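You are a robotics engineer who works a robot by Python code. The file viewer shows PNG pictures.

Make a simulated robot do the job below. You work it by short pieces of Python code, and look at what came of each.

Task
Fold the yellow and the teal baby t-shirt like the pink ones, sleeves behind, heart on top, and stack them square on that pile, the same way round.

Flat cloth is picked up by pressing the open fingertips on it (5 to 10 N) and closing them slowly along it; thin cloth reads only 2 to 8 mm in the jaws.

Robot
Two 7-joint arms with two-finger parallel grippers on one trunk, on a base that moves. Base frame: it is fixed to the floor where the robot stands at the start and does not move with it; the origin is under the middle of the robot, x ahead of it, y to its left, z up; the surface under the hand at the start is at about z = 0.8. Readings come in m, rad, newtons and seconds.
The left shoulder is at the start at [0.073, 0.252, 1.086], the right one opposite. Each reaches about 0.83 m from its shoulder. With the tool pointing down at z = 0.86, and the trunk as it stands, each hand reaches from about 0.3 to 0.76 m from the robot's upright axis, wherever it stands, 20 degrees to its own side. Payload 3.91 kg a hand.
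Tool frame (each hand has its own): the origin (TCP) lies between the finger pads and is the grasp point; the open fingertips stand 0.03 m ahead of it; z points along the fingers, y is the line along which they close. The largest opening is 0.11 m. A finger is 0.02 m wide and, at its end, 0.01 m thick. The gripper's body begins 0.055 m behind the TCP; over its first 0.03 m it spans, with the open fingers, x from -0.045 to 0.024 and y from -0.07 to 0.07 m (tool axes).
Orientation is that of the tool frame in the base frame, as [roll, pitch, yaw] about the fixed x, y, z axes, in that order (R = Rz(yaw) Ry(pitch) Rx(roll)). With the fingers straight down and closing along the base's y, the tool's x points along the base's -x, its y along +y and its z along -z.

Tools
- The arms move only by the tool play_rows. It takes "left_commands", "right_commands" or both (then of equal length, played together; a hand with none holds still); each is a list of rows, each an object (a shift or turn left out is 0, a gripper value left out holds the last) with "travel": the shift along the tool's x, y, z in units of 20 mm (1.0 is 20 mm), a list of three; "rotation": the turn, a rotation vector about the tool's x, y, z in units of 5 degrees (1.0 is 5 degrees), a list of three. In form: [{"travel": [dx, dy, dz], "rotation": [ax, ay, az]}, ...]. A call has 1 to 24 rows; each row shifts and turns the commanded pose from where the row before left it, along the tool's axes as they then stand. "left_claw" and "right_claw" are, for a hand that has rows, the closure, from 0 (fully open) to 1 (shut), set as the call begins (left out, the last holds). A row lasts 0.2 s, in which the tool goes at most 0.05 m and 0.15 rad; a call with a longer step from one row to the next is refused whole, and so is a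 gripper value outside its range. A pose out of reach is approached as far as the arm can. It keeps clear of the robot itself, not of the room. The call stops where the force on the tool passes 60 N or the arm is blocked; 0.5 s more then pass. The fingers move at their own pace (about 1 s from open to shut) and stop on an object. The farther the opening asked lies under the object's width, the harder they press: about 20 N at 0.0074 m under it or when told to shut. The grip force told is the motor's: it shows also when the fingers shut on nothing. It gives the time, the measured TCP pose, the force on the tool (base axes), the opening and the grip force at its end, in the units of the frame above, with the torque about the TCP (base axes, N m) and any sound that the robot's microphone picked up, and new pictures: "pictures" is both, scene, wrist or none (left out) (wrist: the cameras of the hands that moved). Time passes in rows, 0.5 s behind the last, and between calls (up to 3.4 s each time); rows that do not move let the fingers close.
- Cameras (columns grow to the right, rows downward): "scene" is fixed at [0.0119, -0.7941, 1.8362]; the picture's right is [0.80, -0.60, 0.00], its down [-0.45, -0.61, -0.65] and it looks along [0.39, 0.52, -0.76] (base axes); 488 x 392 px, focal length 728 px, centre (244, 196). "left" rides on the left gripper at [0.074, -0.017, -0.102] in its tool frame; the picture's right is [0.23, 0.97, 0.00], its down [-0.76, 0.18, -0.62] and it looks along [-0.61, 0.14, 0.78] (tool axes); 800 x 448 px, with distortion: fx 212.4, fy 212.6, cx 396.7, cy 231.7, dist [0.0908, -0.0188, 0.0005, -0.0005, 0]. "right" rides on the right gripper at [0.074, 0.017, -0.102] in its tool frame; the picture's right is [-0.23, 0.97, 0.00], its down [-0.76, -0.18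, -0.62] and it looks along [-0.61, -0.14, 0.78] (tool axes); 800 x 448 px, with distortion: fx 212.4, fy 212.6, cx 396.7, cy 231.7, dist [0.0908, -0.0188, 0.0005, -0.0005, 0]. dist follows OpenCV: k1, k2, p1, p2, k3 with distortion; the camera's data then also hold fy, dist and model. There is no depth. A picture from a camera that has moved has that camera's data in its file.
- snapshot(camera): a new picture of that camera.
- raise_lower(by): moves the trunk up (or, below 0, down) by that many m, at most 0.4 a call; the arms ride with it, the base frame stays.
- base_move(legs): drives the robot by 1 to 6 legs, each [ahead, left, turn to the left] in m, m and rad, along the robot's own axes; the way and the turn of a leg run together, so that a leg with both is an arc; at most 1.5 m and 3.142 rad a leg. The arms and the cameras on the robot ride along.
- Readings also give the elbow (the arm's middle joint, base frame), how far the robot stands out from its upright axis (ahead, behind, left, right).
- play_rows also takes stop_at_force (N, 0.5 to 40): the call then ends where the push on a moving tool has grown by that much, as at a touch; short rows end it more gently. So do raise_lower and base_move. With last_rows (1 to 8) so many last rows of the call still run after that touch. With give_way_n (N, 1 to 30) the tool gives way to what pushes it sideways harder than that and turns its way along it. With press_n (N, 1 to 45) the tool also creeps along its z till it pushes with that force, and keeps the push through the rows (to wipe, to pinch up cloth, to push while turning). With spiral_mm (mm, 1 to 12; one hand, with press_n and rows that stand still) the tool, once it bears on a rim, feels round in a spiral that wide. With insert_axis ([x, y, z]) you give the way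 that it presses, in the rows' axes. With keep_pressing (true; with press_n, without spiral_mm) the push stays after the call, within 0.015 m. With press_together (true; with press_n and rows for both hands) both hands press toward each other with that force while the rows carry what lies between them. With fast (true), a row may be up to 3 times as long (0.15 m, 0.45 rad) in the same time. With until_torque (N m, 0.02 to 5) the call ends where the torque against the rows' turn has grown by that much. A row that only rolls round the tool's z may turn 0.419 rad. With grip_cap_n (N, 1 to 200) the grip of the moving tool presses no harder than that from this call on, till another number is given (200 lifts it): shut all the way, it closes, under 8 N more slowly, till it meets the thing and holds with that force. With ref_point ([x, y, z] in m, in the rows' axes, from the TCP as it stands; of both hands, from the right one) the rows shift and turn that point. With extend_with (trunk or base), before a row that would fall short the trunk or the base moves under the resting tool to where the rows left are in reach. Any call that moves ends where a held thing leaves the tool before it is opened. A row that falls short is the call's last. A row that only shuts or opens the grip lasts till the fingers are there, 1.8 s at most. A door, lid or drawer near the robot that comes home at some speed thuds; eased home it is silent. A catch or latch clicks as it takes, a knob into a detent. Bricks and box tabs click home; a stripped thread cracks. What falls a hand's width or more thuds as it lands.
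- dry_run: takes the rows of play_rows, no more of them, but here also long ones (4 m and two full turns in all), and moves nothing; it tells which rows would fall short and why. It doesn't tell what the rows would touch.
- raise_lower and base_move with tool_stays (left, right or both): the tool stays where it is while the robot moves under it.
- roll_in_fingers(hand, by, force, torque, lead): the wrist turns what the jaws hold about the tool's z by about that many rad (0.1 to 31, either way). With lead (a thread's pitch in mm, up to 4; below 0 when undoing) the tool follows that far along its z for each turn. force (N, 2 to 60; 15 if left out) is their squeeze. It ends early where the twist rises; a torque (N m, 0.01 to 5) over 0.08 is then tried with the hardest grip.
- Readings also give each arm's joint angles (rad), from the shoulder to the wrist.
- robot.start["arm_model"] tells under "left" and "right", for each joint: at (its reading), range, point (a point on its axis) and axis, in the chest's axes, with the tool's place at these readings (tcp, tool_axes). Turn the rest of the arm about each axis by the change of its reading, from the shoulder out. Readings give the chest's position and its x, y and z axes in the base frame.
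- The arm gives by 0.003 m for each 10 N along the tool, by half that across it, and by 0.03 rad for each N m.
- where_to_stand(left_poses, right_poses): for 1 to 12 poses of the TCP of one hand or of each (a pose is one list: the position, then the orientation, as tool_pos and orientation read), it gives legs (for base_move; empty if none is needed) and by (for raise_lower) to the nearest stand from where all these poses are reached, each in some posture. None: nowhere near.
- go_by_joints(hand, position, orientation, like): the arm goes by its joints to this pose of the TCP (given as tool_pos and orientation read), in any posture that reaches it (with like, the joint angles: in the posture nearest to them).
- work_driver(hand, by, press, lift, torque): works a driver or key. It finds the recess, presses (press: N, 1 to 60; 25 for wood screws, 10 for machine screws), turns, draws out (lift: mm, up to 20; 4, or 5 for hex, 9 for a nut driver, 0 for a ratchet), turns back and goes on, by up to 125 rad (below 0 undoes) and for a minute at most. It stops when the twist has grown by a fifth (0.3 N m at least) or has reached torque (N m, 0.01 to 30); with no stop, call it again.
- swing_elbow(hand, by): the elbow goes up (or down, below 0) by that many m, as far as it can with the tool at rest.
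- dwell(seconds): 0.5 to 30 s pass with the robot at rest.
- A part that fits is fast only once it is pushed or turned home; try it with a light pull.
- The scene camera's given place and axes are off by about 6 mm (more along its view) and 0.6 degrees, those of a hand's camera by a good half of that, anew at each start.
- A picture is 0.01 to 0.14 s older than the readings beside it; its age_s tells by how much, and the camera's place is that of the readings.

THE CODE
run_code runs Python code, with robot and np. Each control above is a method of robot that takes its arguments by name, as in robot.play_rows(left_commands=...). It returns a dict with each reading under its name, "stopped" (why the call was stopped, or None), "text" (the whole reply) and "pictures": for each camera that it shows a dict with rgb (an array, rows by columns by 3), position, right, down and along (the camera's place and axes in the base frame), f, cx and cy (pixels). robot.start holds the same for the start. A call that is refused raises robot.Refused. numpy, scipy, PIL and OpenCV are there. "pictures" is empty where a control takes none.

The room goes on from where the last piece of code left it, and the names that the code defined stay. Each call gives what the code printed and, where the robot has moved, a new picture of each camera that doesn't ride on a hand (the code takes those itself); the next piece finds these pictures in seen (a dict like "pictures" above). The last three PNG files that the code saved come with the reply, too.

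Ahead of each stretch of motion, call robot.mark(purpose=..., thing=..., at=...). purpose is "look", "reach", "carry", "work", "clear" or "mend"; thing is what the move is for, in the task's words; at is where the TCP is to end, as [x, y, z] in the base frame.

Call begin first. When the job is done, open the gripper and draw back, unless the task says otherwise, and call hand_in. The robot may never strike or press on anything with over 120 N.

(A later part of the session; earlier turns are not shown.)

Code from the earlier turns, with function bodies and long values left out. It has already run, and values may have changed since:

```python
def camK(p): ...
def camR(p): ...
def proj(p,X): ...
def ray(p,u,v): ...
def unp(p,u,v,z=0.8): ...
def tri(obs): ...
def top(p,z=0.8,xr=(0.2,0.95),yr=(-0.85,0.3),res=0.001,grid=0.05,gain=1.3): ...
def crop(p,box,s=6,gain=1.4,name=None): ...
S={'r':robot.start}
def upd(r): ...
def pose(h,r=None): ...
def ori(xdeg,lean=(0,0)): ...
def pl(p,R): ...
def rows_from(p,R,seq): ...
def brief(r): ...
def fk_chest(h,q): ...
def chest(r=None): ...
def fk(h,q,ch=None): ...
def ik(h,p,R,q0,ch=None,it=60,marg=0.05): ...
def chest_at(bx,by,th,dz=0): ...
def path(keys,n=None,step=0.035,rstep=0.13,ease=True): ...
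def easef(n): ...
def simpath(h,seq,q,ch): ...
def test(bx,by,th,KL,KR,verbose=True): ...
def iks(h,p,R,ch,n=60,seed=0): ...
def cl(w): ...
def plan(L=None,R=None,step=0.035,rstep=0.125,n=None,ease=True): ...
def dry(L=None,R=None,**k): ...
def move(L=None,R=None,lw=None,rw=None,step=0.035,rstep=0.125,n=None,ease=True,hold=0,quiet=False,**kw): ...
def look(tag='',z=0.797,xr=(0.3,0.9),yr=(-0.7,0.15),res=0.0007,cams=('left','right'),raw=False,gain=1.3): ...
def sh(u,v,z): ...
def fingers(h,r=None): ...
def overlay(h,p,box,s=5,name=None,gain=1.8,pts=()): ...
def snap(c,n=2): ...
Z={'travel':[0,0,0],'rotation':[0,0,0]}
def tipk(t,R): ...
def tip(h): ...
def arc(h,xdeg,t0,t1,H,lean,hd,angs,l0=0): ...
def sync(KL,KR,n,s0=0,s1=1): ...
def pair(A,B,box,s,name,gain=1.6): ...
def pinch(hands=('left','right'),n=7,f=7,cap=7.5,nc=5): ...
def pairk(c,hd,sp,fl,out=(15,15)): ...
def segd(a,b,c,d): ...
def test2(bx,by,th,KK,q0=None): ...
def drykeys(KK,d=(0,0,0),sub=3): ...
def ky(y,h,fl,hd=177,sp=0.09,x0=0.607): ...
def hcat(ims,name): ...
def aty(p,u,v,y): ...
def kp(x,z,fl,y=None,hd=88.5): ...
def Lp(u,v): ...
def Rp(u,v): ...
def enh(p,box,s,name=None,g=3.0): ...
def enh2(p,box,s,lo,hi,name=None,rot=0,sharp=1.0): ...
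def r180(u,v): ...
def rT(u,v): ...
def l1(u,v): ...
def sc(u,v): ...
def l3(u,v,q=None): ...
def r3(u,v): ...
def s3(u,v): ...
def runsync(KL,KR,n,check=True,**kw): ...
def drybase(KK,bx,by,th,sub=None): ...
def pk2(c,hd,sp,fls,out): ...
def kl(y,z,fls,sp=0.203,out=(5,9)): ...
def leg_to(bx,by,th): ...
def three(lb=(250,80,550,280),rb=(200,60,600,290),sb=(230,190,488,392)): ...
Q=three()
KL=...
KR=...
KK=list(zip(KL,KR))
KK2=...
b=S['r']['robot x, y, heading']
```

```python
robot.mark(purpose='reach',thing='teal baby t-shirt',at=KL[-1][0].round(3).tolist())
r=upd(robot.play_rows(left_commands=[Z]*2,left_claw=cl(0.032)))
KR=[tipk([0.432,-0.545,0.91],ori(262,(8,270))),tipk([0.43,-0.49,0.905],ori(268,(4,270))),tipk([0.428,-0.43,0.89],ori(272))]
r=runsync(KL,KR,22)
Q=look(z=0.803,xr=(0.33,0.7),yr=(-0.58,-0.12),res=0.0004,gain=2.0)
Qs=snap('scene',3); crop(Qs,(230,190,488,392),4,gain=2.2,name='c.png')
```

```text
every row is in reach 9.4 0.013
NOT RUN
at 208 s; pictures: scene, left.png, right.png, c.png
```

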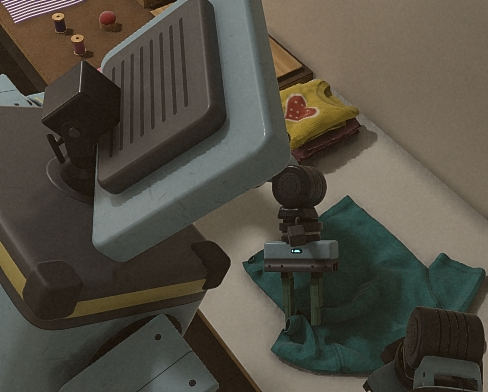

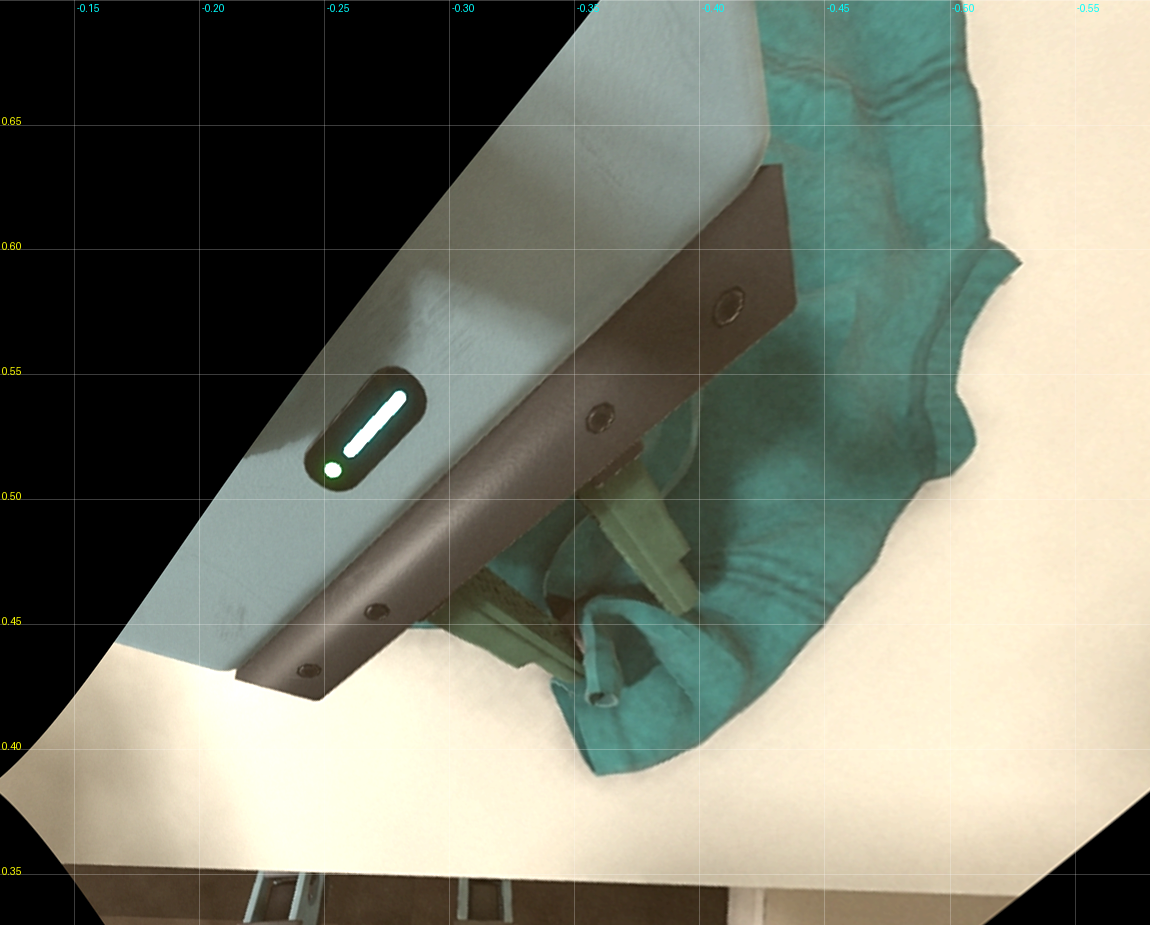

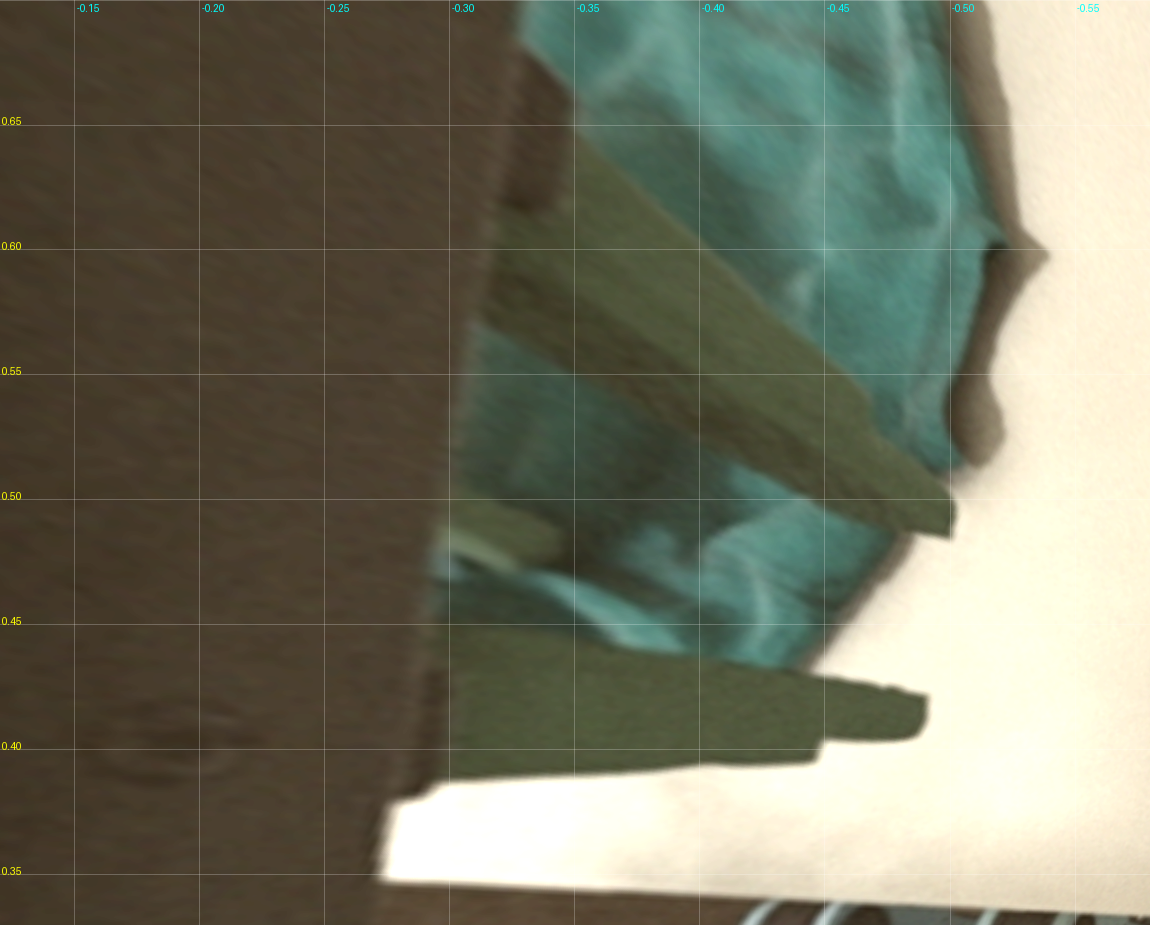

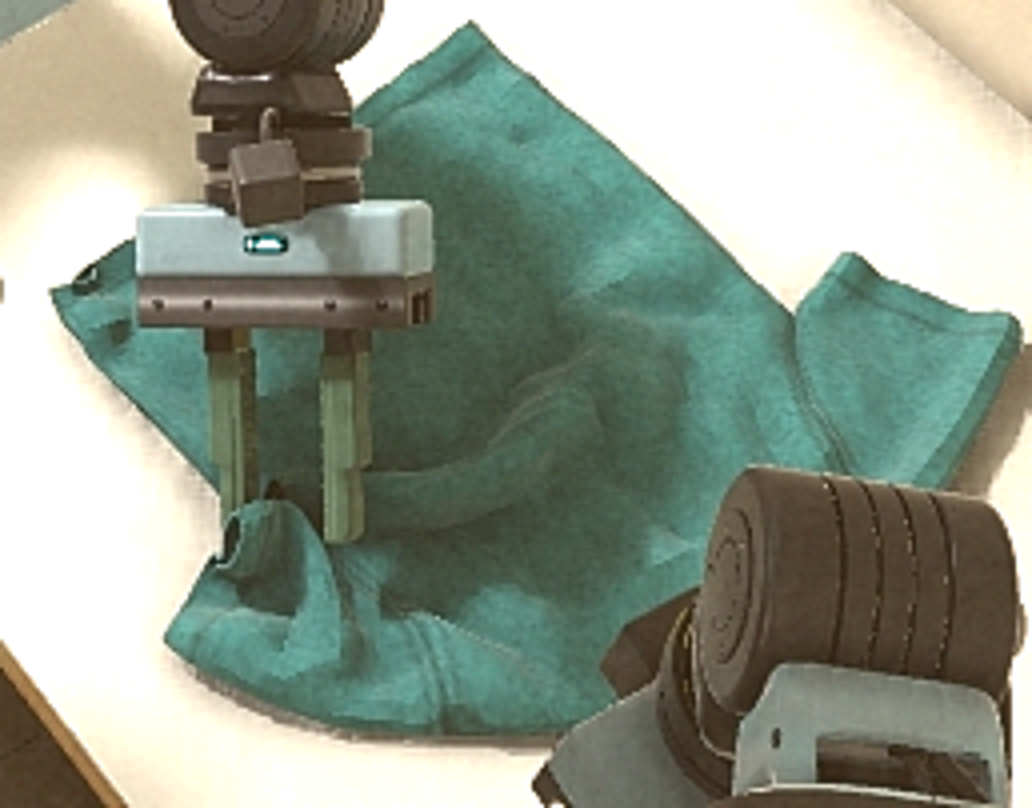

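```python
KL=[tipk([0.472,-0.33,0.86],ori(205,(45,58))),tipk([0.50,-0.28,0.90],ori(165,(22,68))),tipk([0.52,-0.235,0.905],ori(126,(8,75))),tipk([0.53,-0.205,0.89],ori(88))]
KR=[tipk([0.432,-0.55,0.91],ori(262,(9,270))),tipk([0.44,-0.52,0.905],ori(266,(7,270))),tipk([0.448,-0.47,0.9],ori(272,(4,270))),tipk([0.455,-0.415,0.89],ori(280))]
r=runsync(KL,KR,24)
if r is not None:
    r=upd(robot.base_move(legs=[leg_to(0.033,-0.22,0)])); brief(r)
Q=look(z=0.803,xr=(0.33,0.7),yr=(-0.58,-0.12),res=0.0004,gain=2.0)
Qs=snap('scene',3); crop(Qs,(230,190,488,392),4,gain=2.2,name='c.png')
```

```text
every row is in reach 8.5 0.014
t 213.0 stopped None base [0.0827, -0.22, -0.006] out [0.5, 0.31, 0.37, 0.56]
left [ 0.529  -0.2048  0.92  ] [ 3.139e+00 -2.000e-03  1.539e+00] F [0.0, 0.1, 0.0] w 0.0316 g 0.1 elb [0.4839, 0.1, 1.1199] q [2.213, 0.297, -1.62, 1.817, 1.663, -1.531, -0.082]
right [ 0.4557 -0.4147  0.9201] [-3.14   0.007 -1.396] F [0.4, 0.8, 0.2] w 0.0321 g 0.0 elb [0.3801, -0.715, 1.126] q [2.295, 0.901, -1.693, 2.339, 1.674, -1.503, -0.325]
t 214.5 stopped None base [0.0379, -0.2176, -0.0] out [0.5, 0.31, 0.37, 0.56]
left [ 0.4802 -0.202   0.9198] [ 3.140e+00 -2.000e-03  1.548e+00] F [0.2, -0.2, -0.3] w 0.0316 g 0.2 elb [0.432, 0.1029, 1.1199] q [2.213, 0.297, -1.62, 1.817, 1.663, -1.531, -0.08]
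right [ 0.4085 -0.4128  0.9206] [-3.14   0.007 -1.391] F [-0.2, 1.0, 0.0] w 0.0321 g 0.0 elb [0.334, -0.713, 1.1261] q [2.295, 0.904, -1.693, 2.339, 1.674, -1.503, -0.326]
at 214 s; pictures: scene, left.png, right.png, c.png
```

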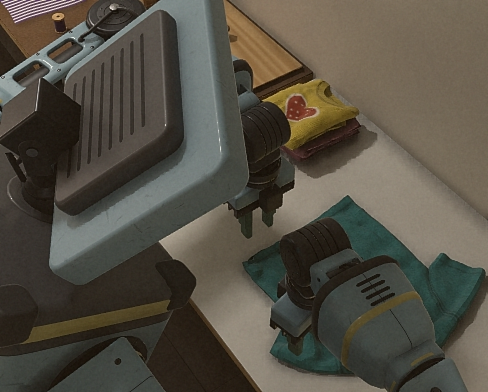

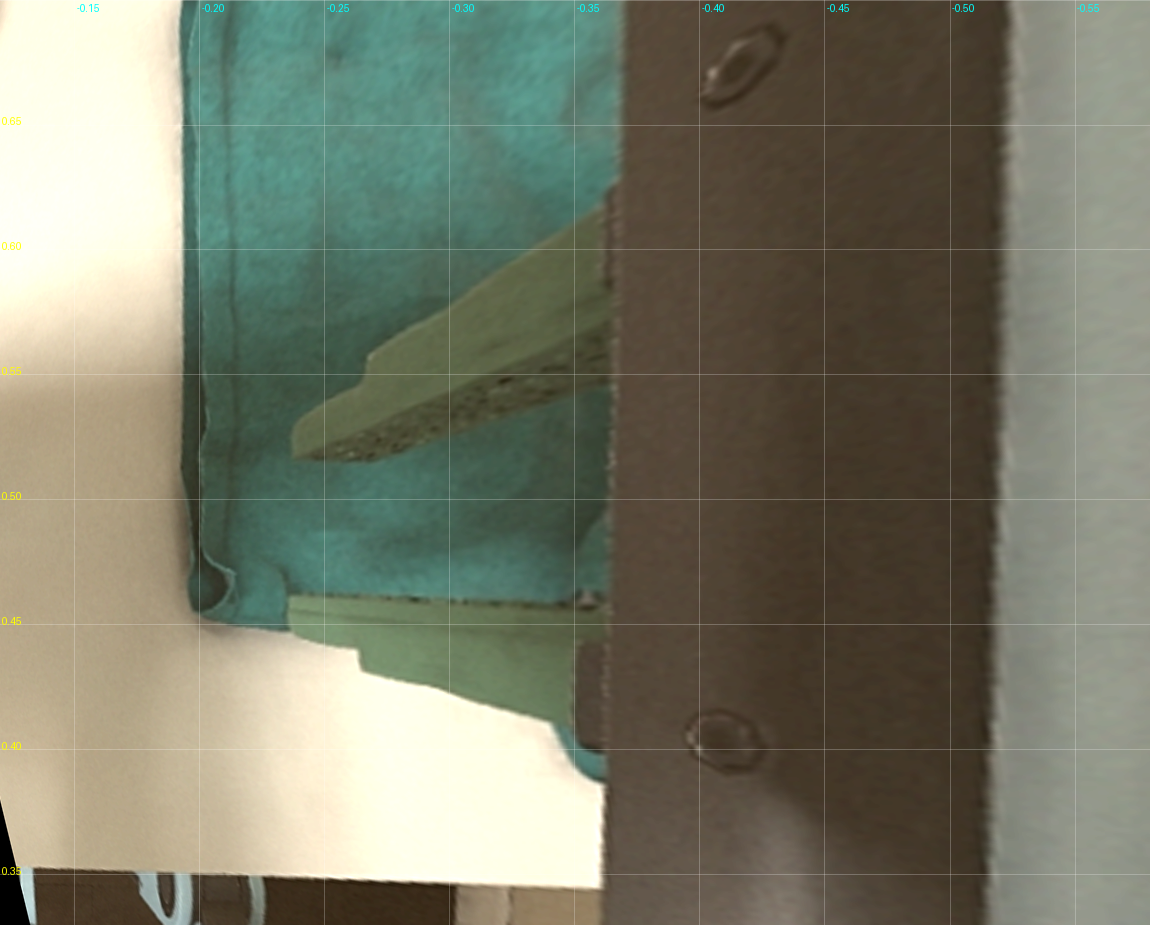

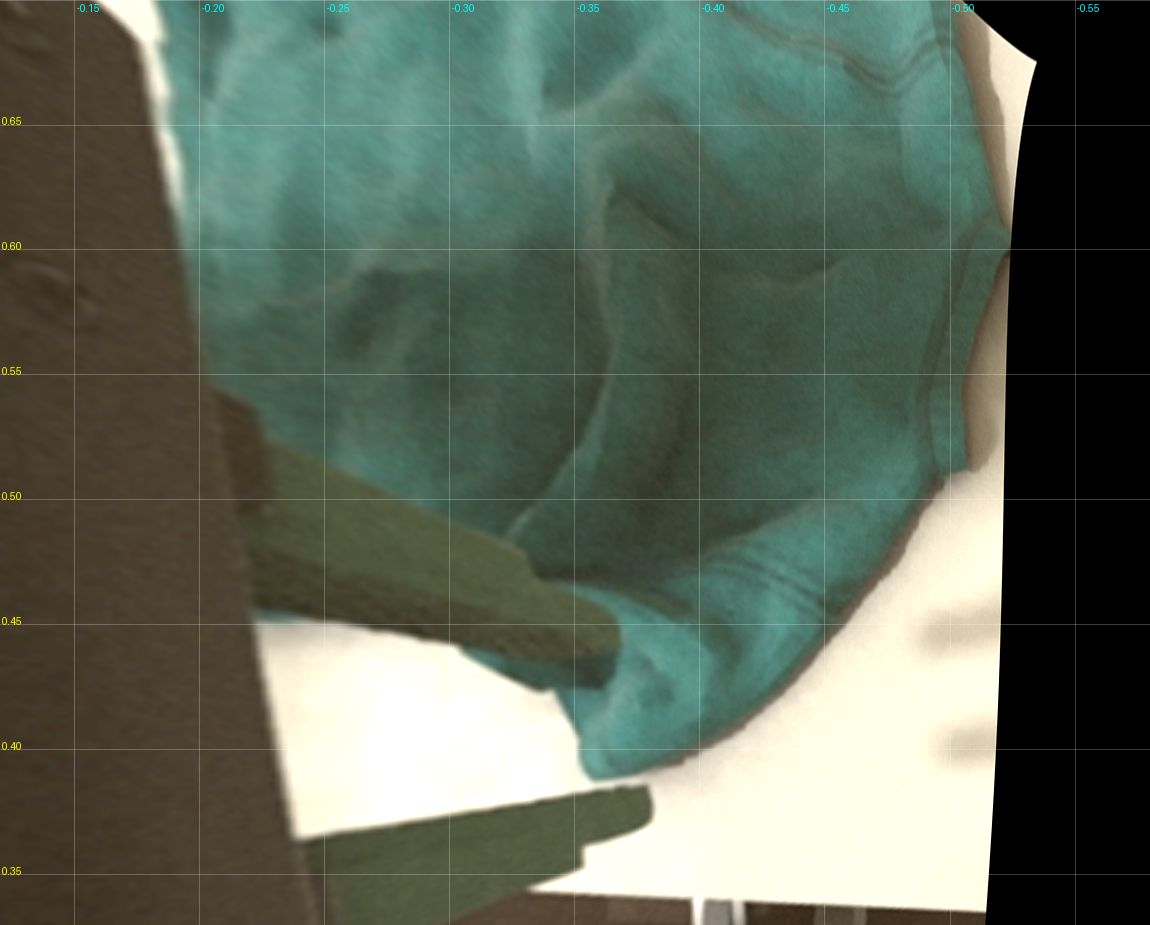

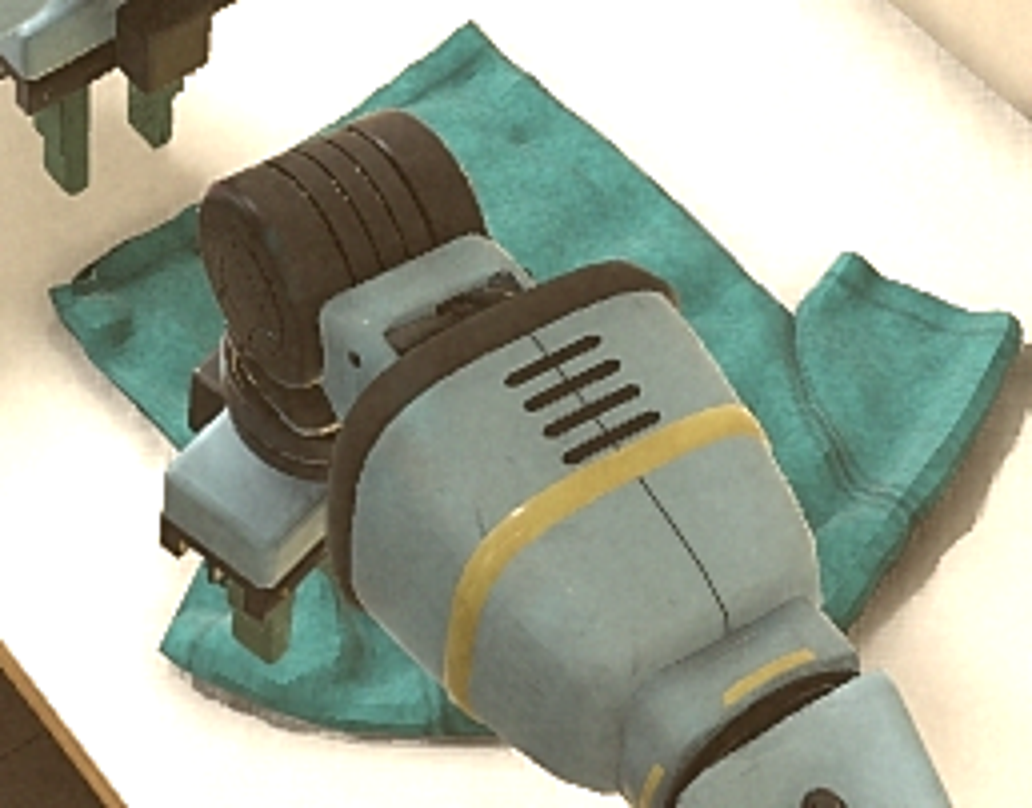

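```python
KL=[tipk([0.474,-0.209,0.85],ori(88)),tipk([0.472,-0.212,0.813],ori(88))]
KR=[tipk([0.402,-0.39,0.865],ori(225)),tipk([0.406,-0.374,0.817],ori(208))]
robot.mark(purpose='reach',thing='teal baby t-shirt',at=KR[-1][0].round(3).tolist())
drykeys(list(zip(KL,KR))+[(tipk([0.472,-0.212,0.80],ori(88)),tipk([0.406,-0.374,0.803],ori(208))),(tipk([0.47,-0.205,0.82],ori(88)),tipk([0.395,-0.45,0.825],ori(260)))])
r=move(L=KL,R=KR,step=0.02,rstep=0.135)
Q={c:snap(c,2) for c in ['left','right']}
overlay('left',Q['left'],(300,100,500,260),5,'a.png',gain=2.0)
overlay('right',Q['right'],(300,100,500,260),5,'b.png',gain=2.0)
```

```text
every row is in reach
t 217.1 stopped None base [0.0377, -0.2176, -0.0] out [0.49, 0.31, 0.36, 0.53]
left [ 0.4719 -0.2114  0.8428] [ 3.140e+00 -2.000e-03  1.539e+00] F [-0.1, 0.0, 0.1] w 0.0316 g 0.1 elb [0.436, 0.091, 1.0779] q [2.093, 0.262, -1.717, 1.81, 1.52, -1.431, -0.051]
right [ 0.4046 -0.3745  0.8467] [ 3.138e+00  2.000e-03 -2.655e+00] F [-0.2, 0.6, -0.1] w 0.0321 g 0.1 elb [0.37, -0.6759, 1.0959] q [2.168, 0.752, -1.819, 2.304, 1.466, -1.386, 1.068]
at 217 s; pictures: scene, a.png, b.png
```

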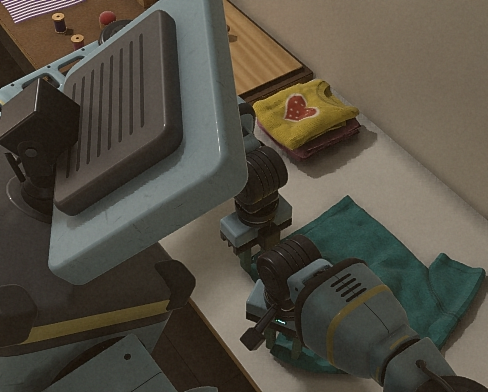

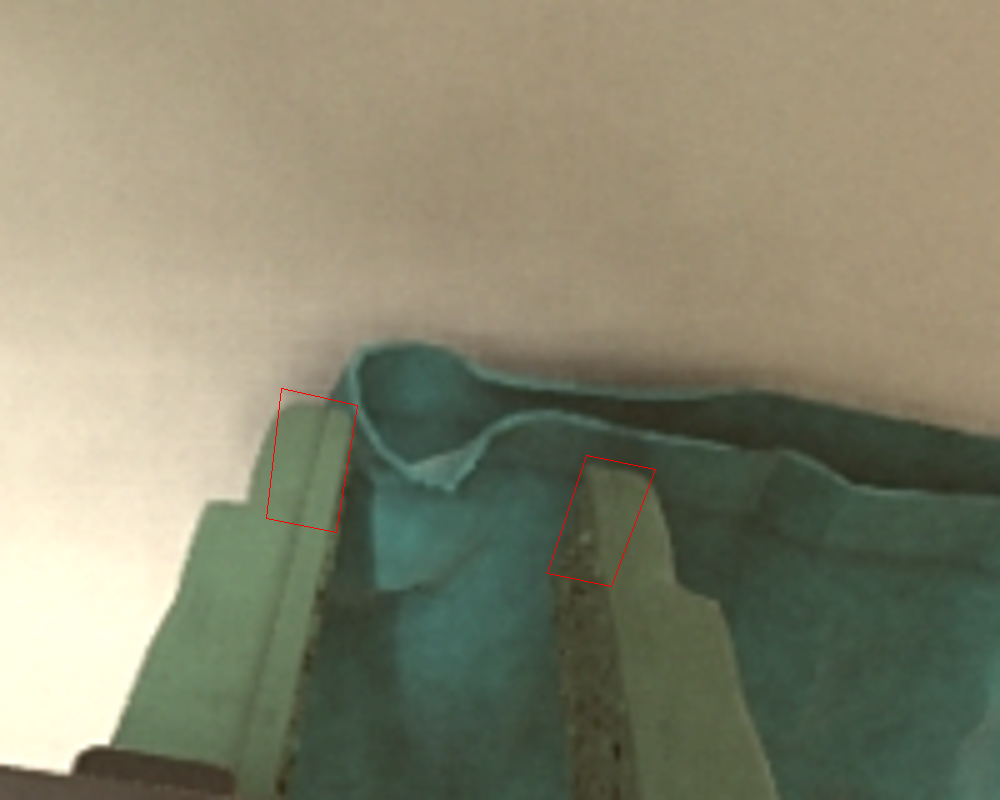

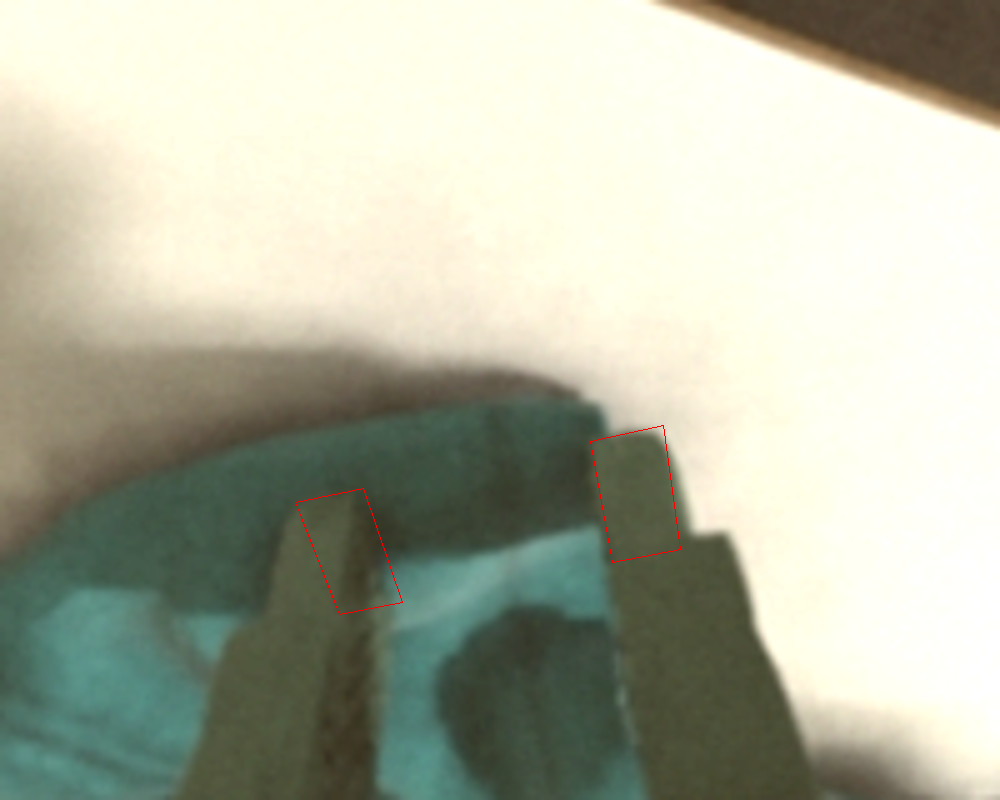

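```python
robot.mark(purpose='work',thing='teal baby t-shirt',at=[0.406,-0.375,0.834])
r=pinch(n=7,f=7,cap=8)
Q=three(lb=(250,80,550,280),rb=(250,80,550,280))
```

```text
t 218.8 stopped None base [0.0377, -0.2176, -0.0] out [0.49, 0.31, 0.36, 0.53]
left [ 0.4718 -0.2122  0.8311] [ 3.136e+00 -2.000e-03  1.539e+00] F [-0.5, 0.9, 7.0] w 0.0316 g 0.1 elb [0.436, 0.0901, 1.0699] q [2.07, 0.257, -1.73, 1.803, 1.492, -1.417, -0.049]
right [ 0.4049 -0.374   0.8343] [ 3.14   0.005 -2.653] F [0.1, -0.4, 6.7] w 0.032 g 0.0 elb [0.3719, -0.675, 1.088] q [2.14, 0.747, -1.833, 2.295, 1.426, -1.372, 1.072]
t 221.6 stopped None base [0.0377, -0.2176, -0.0] out [0.49, 0.31, 0.36, 0.52]
left [ 0.472  -0.2123  0.8312] [3.138 0.    1.536] F [-0.5, -0.7, 6.8] w 0.0041 g 8.8 elb [0.4361, 0.09, 1.0691] q [2.068, 0.258, -1.726, 1.801, 1.494, -1.419, -0.054]
right [ 0.4048 -0.3738  0.8343] [-3.136  0.007 -2.654] F [-0.1, -0.2, 7.5] w 0.0048 g 7.7 elb [0.3721, -0.6739, 1.0871] q [2.138, 0.744, -1.831, 2.297, 1.421, -1.377, 1.079]
at 222 s; pictures: scene, a.png, b.png, c.png
```

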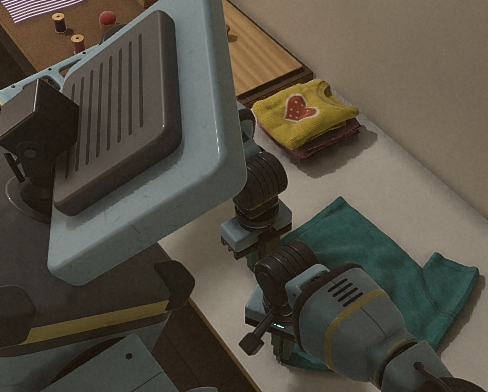

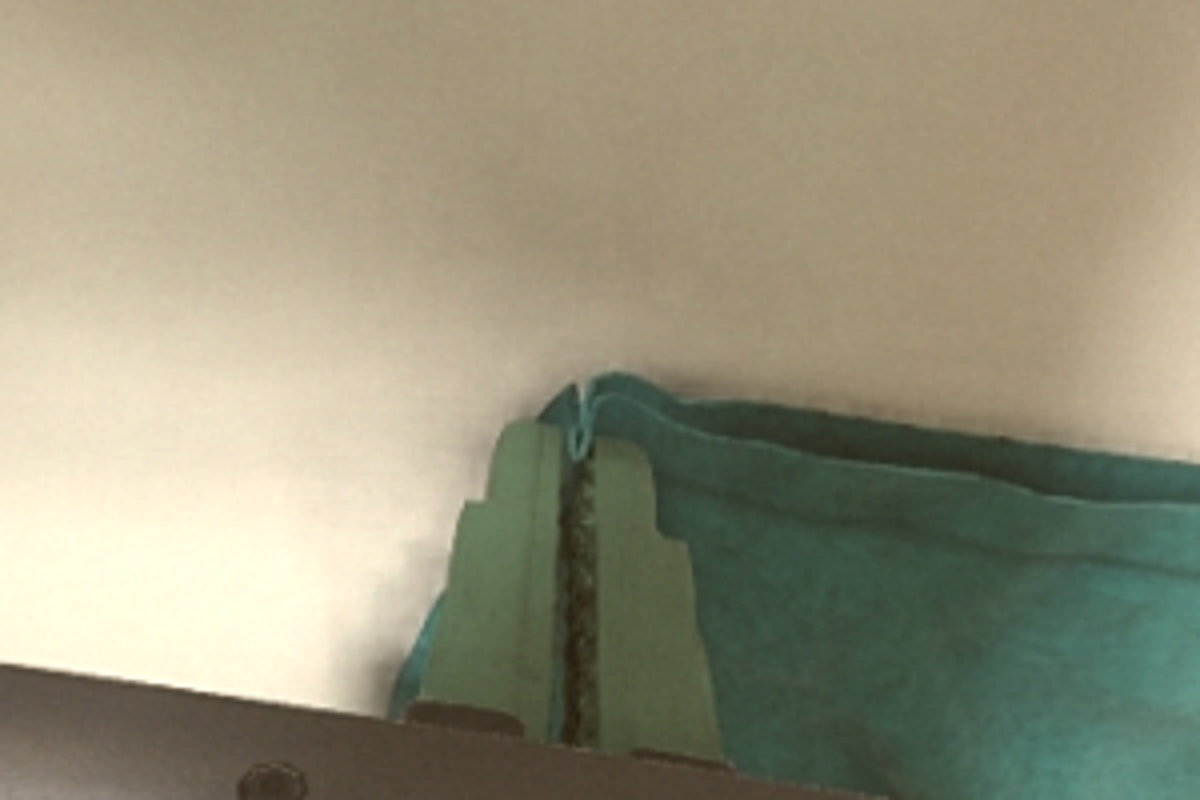

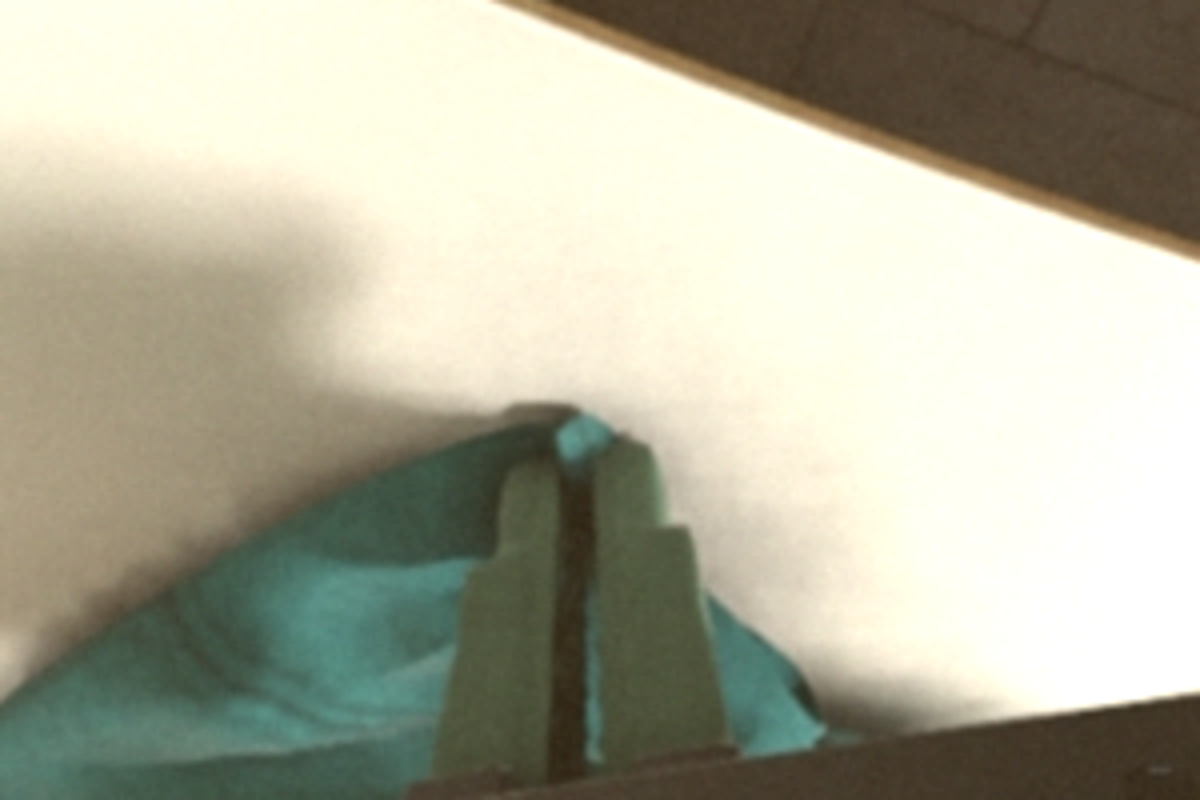

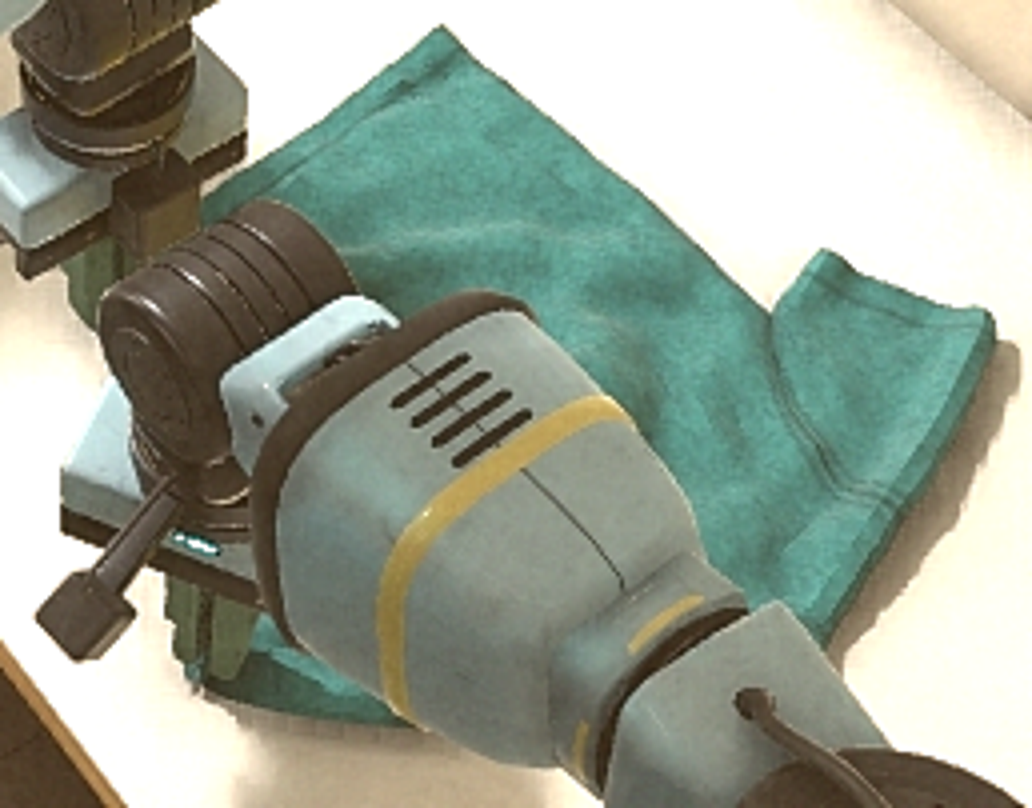

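```python
Qs=Q['scene']
f=lambda u,v,z=0.803: unp(Qs,230+u/4-.5,190+v/4-.5,z).round(4)
P={'hemF':f(443,27),'armF':f(773,315),'ClF':f(825,250,0.81),'CuF':f(990,313,0.81),'shF':f(905,510,0.808),'side':f(640,190)}
for k,v in P.items(): print(k,v)
top(Qs,z=0.803,xr=(0.33,0.85),yr=(-0.58,-0.12),res=0.0005,gain=2.0).save('a.png')
top(Q['left'],z=0.803,xr=(0.33,0.85),yr=(-0.58,-0.12),res=0.0005,gain=2.0).save('b.png')
top(Q['right'],z=0.806,xr=(0.33,0.85),yr=(-0.58,-0.12),res=0.0005,gain=2.0).save('c.png')
```

```text
hemF [ 0.6914 -0.1874  0.803 ]
armF [ 0.6956 -0.396   0.803 ]
ClF [ 0.7343 -0.388   0.81  ]
CuF [ 0.7664 -0.4538  0.81  ]
shF [ 0.6649 -0.4985  0.808 ]
side [ 0.6975 -0.3124  0.803 ]
at 222 s; pictures: a.png, b.png, c.png
```

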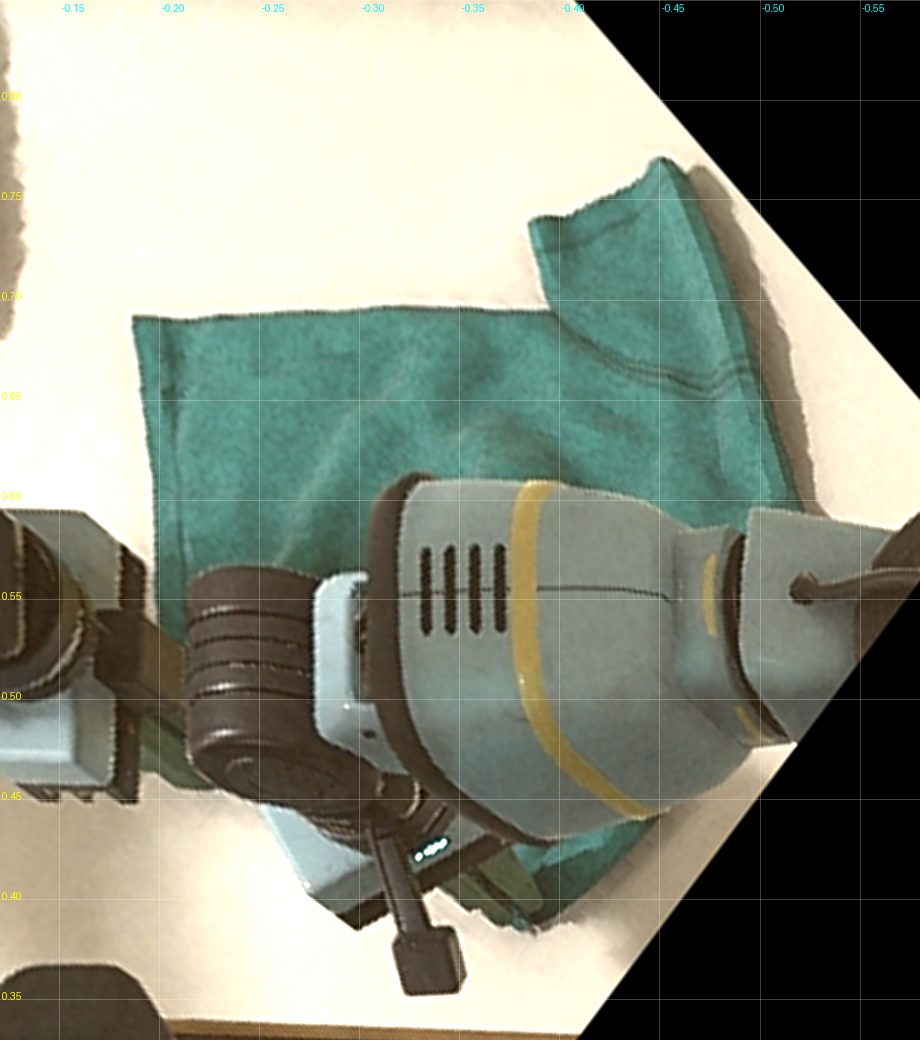

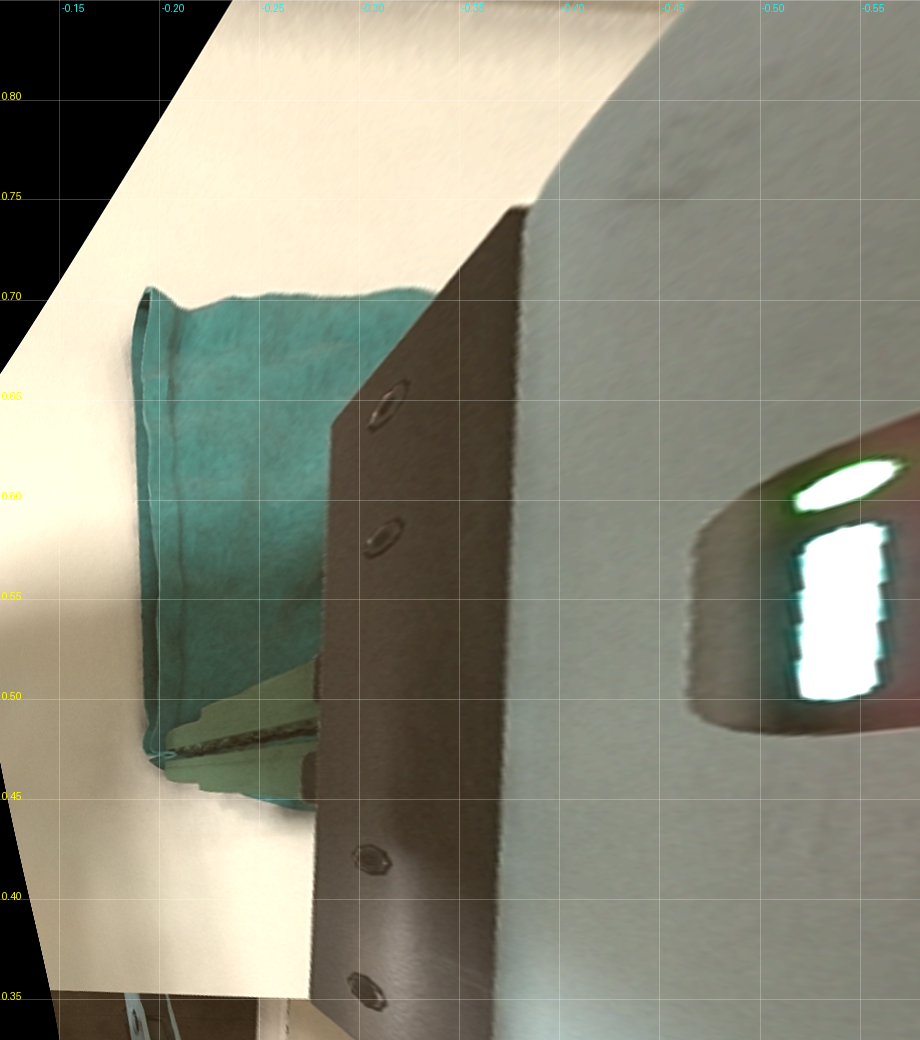

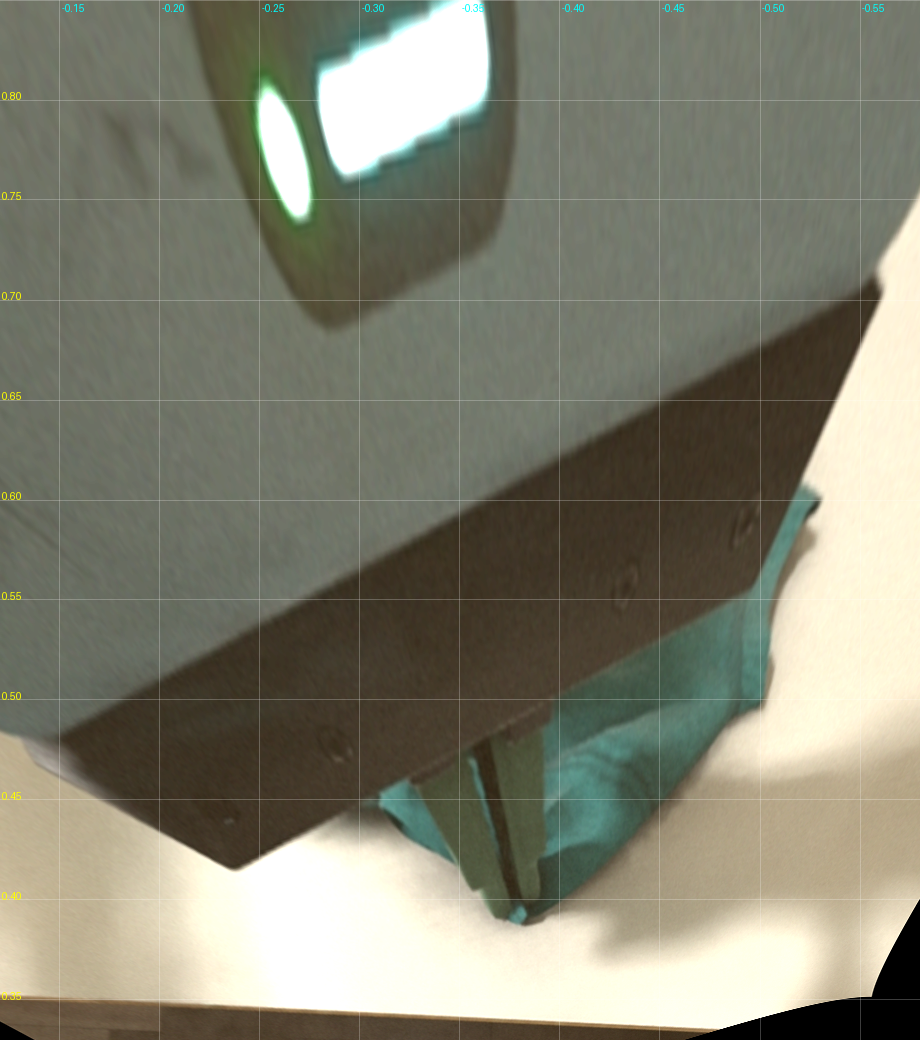

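```python
KL=[tipk([0.472,-0.209,0.818],ori(88)),tipk([0.471,-0.204,0.822],ori(88))]
KR=[tipk([0.394,-0.415,0.826],ori(235)),tipk([0.402,-0.462,0.828],ori(262))]
robot.mark(purpose='mend',thing='teal baby t-shirt',at=KR[-1][0].round(3).tolist())
r=runsync(KL,KR,12)
Q={c:snap(c,2) for c in ['left','right']}; Q['scene']=snap('scene',3)
top(Q['scene'],z=0.803,xr=(0.33,0.85),yr=(-0.58,-0.12),res=0.0005,gain=2.0).save('a.png')
top(Q['left'],z=0.803,xr=(0.33,0.85),yr=(-0.58,-0.12),res=0.0005,gain=2.0).save('b.png')
top(Q['right'],z=0.806,xr=(0.33,0.85),yr=(-0.58,-0.12),res=0.0005,gain=2.0).save('c.png')
```

```text
every row is in reach 5.2 0.01
t 224.4 stopped None base [0.0377, -0.2176, -0.0] out [0.49, 0.31, 0.37, 0.6]
left [ 0.4705 -0.2037  0.8488] [-3.141e+00 -1.000e-03  1.536e+00] F [0.0, -0.3, 0.0] w 0.0041 g 8.7 elb [0.4339, 0.1, 1.0789] q [2.093, 0.288, -1.7, 1.836, 1.522, -1.447, -0.054]
right [ 0.4024 -0.4627  0.8551] [ 3.137  0.    -1.712] F [-0.2, 1.1, -0.4] w 0.0044 g 7.8 elb [0.2949, -0.7461, 1.0989] q [2.218, 1.059, -1.854, 2.363, 1.482, -1.403, -0.126]
at 224 s; pictures: scene, a.png, b.png, c.png
```

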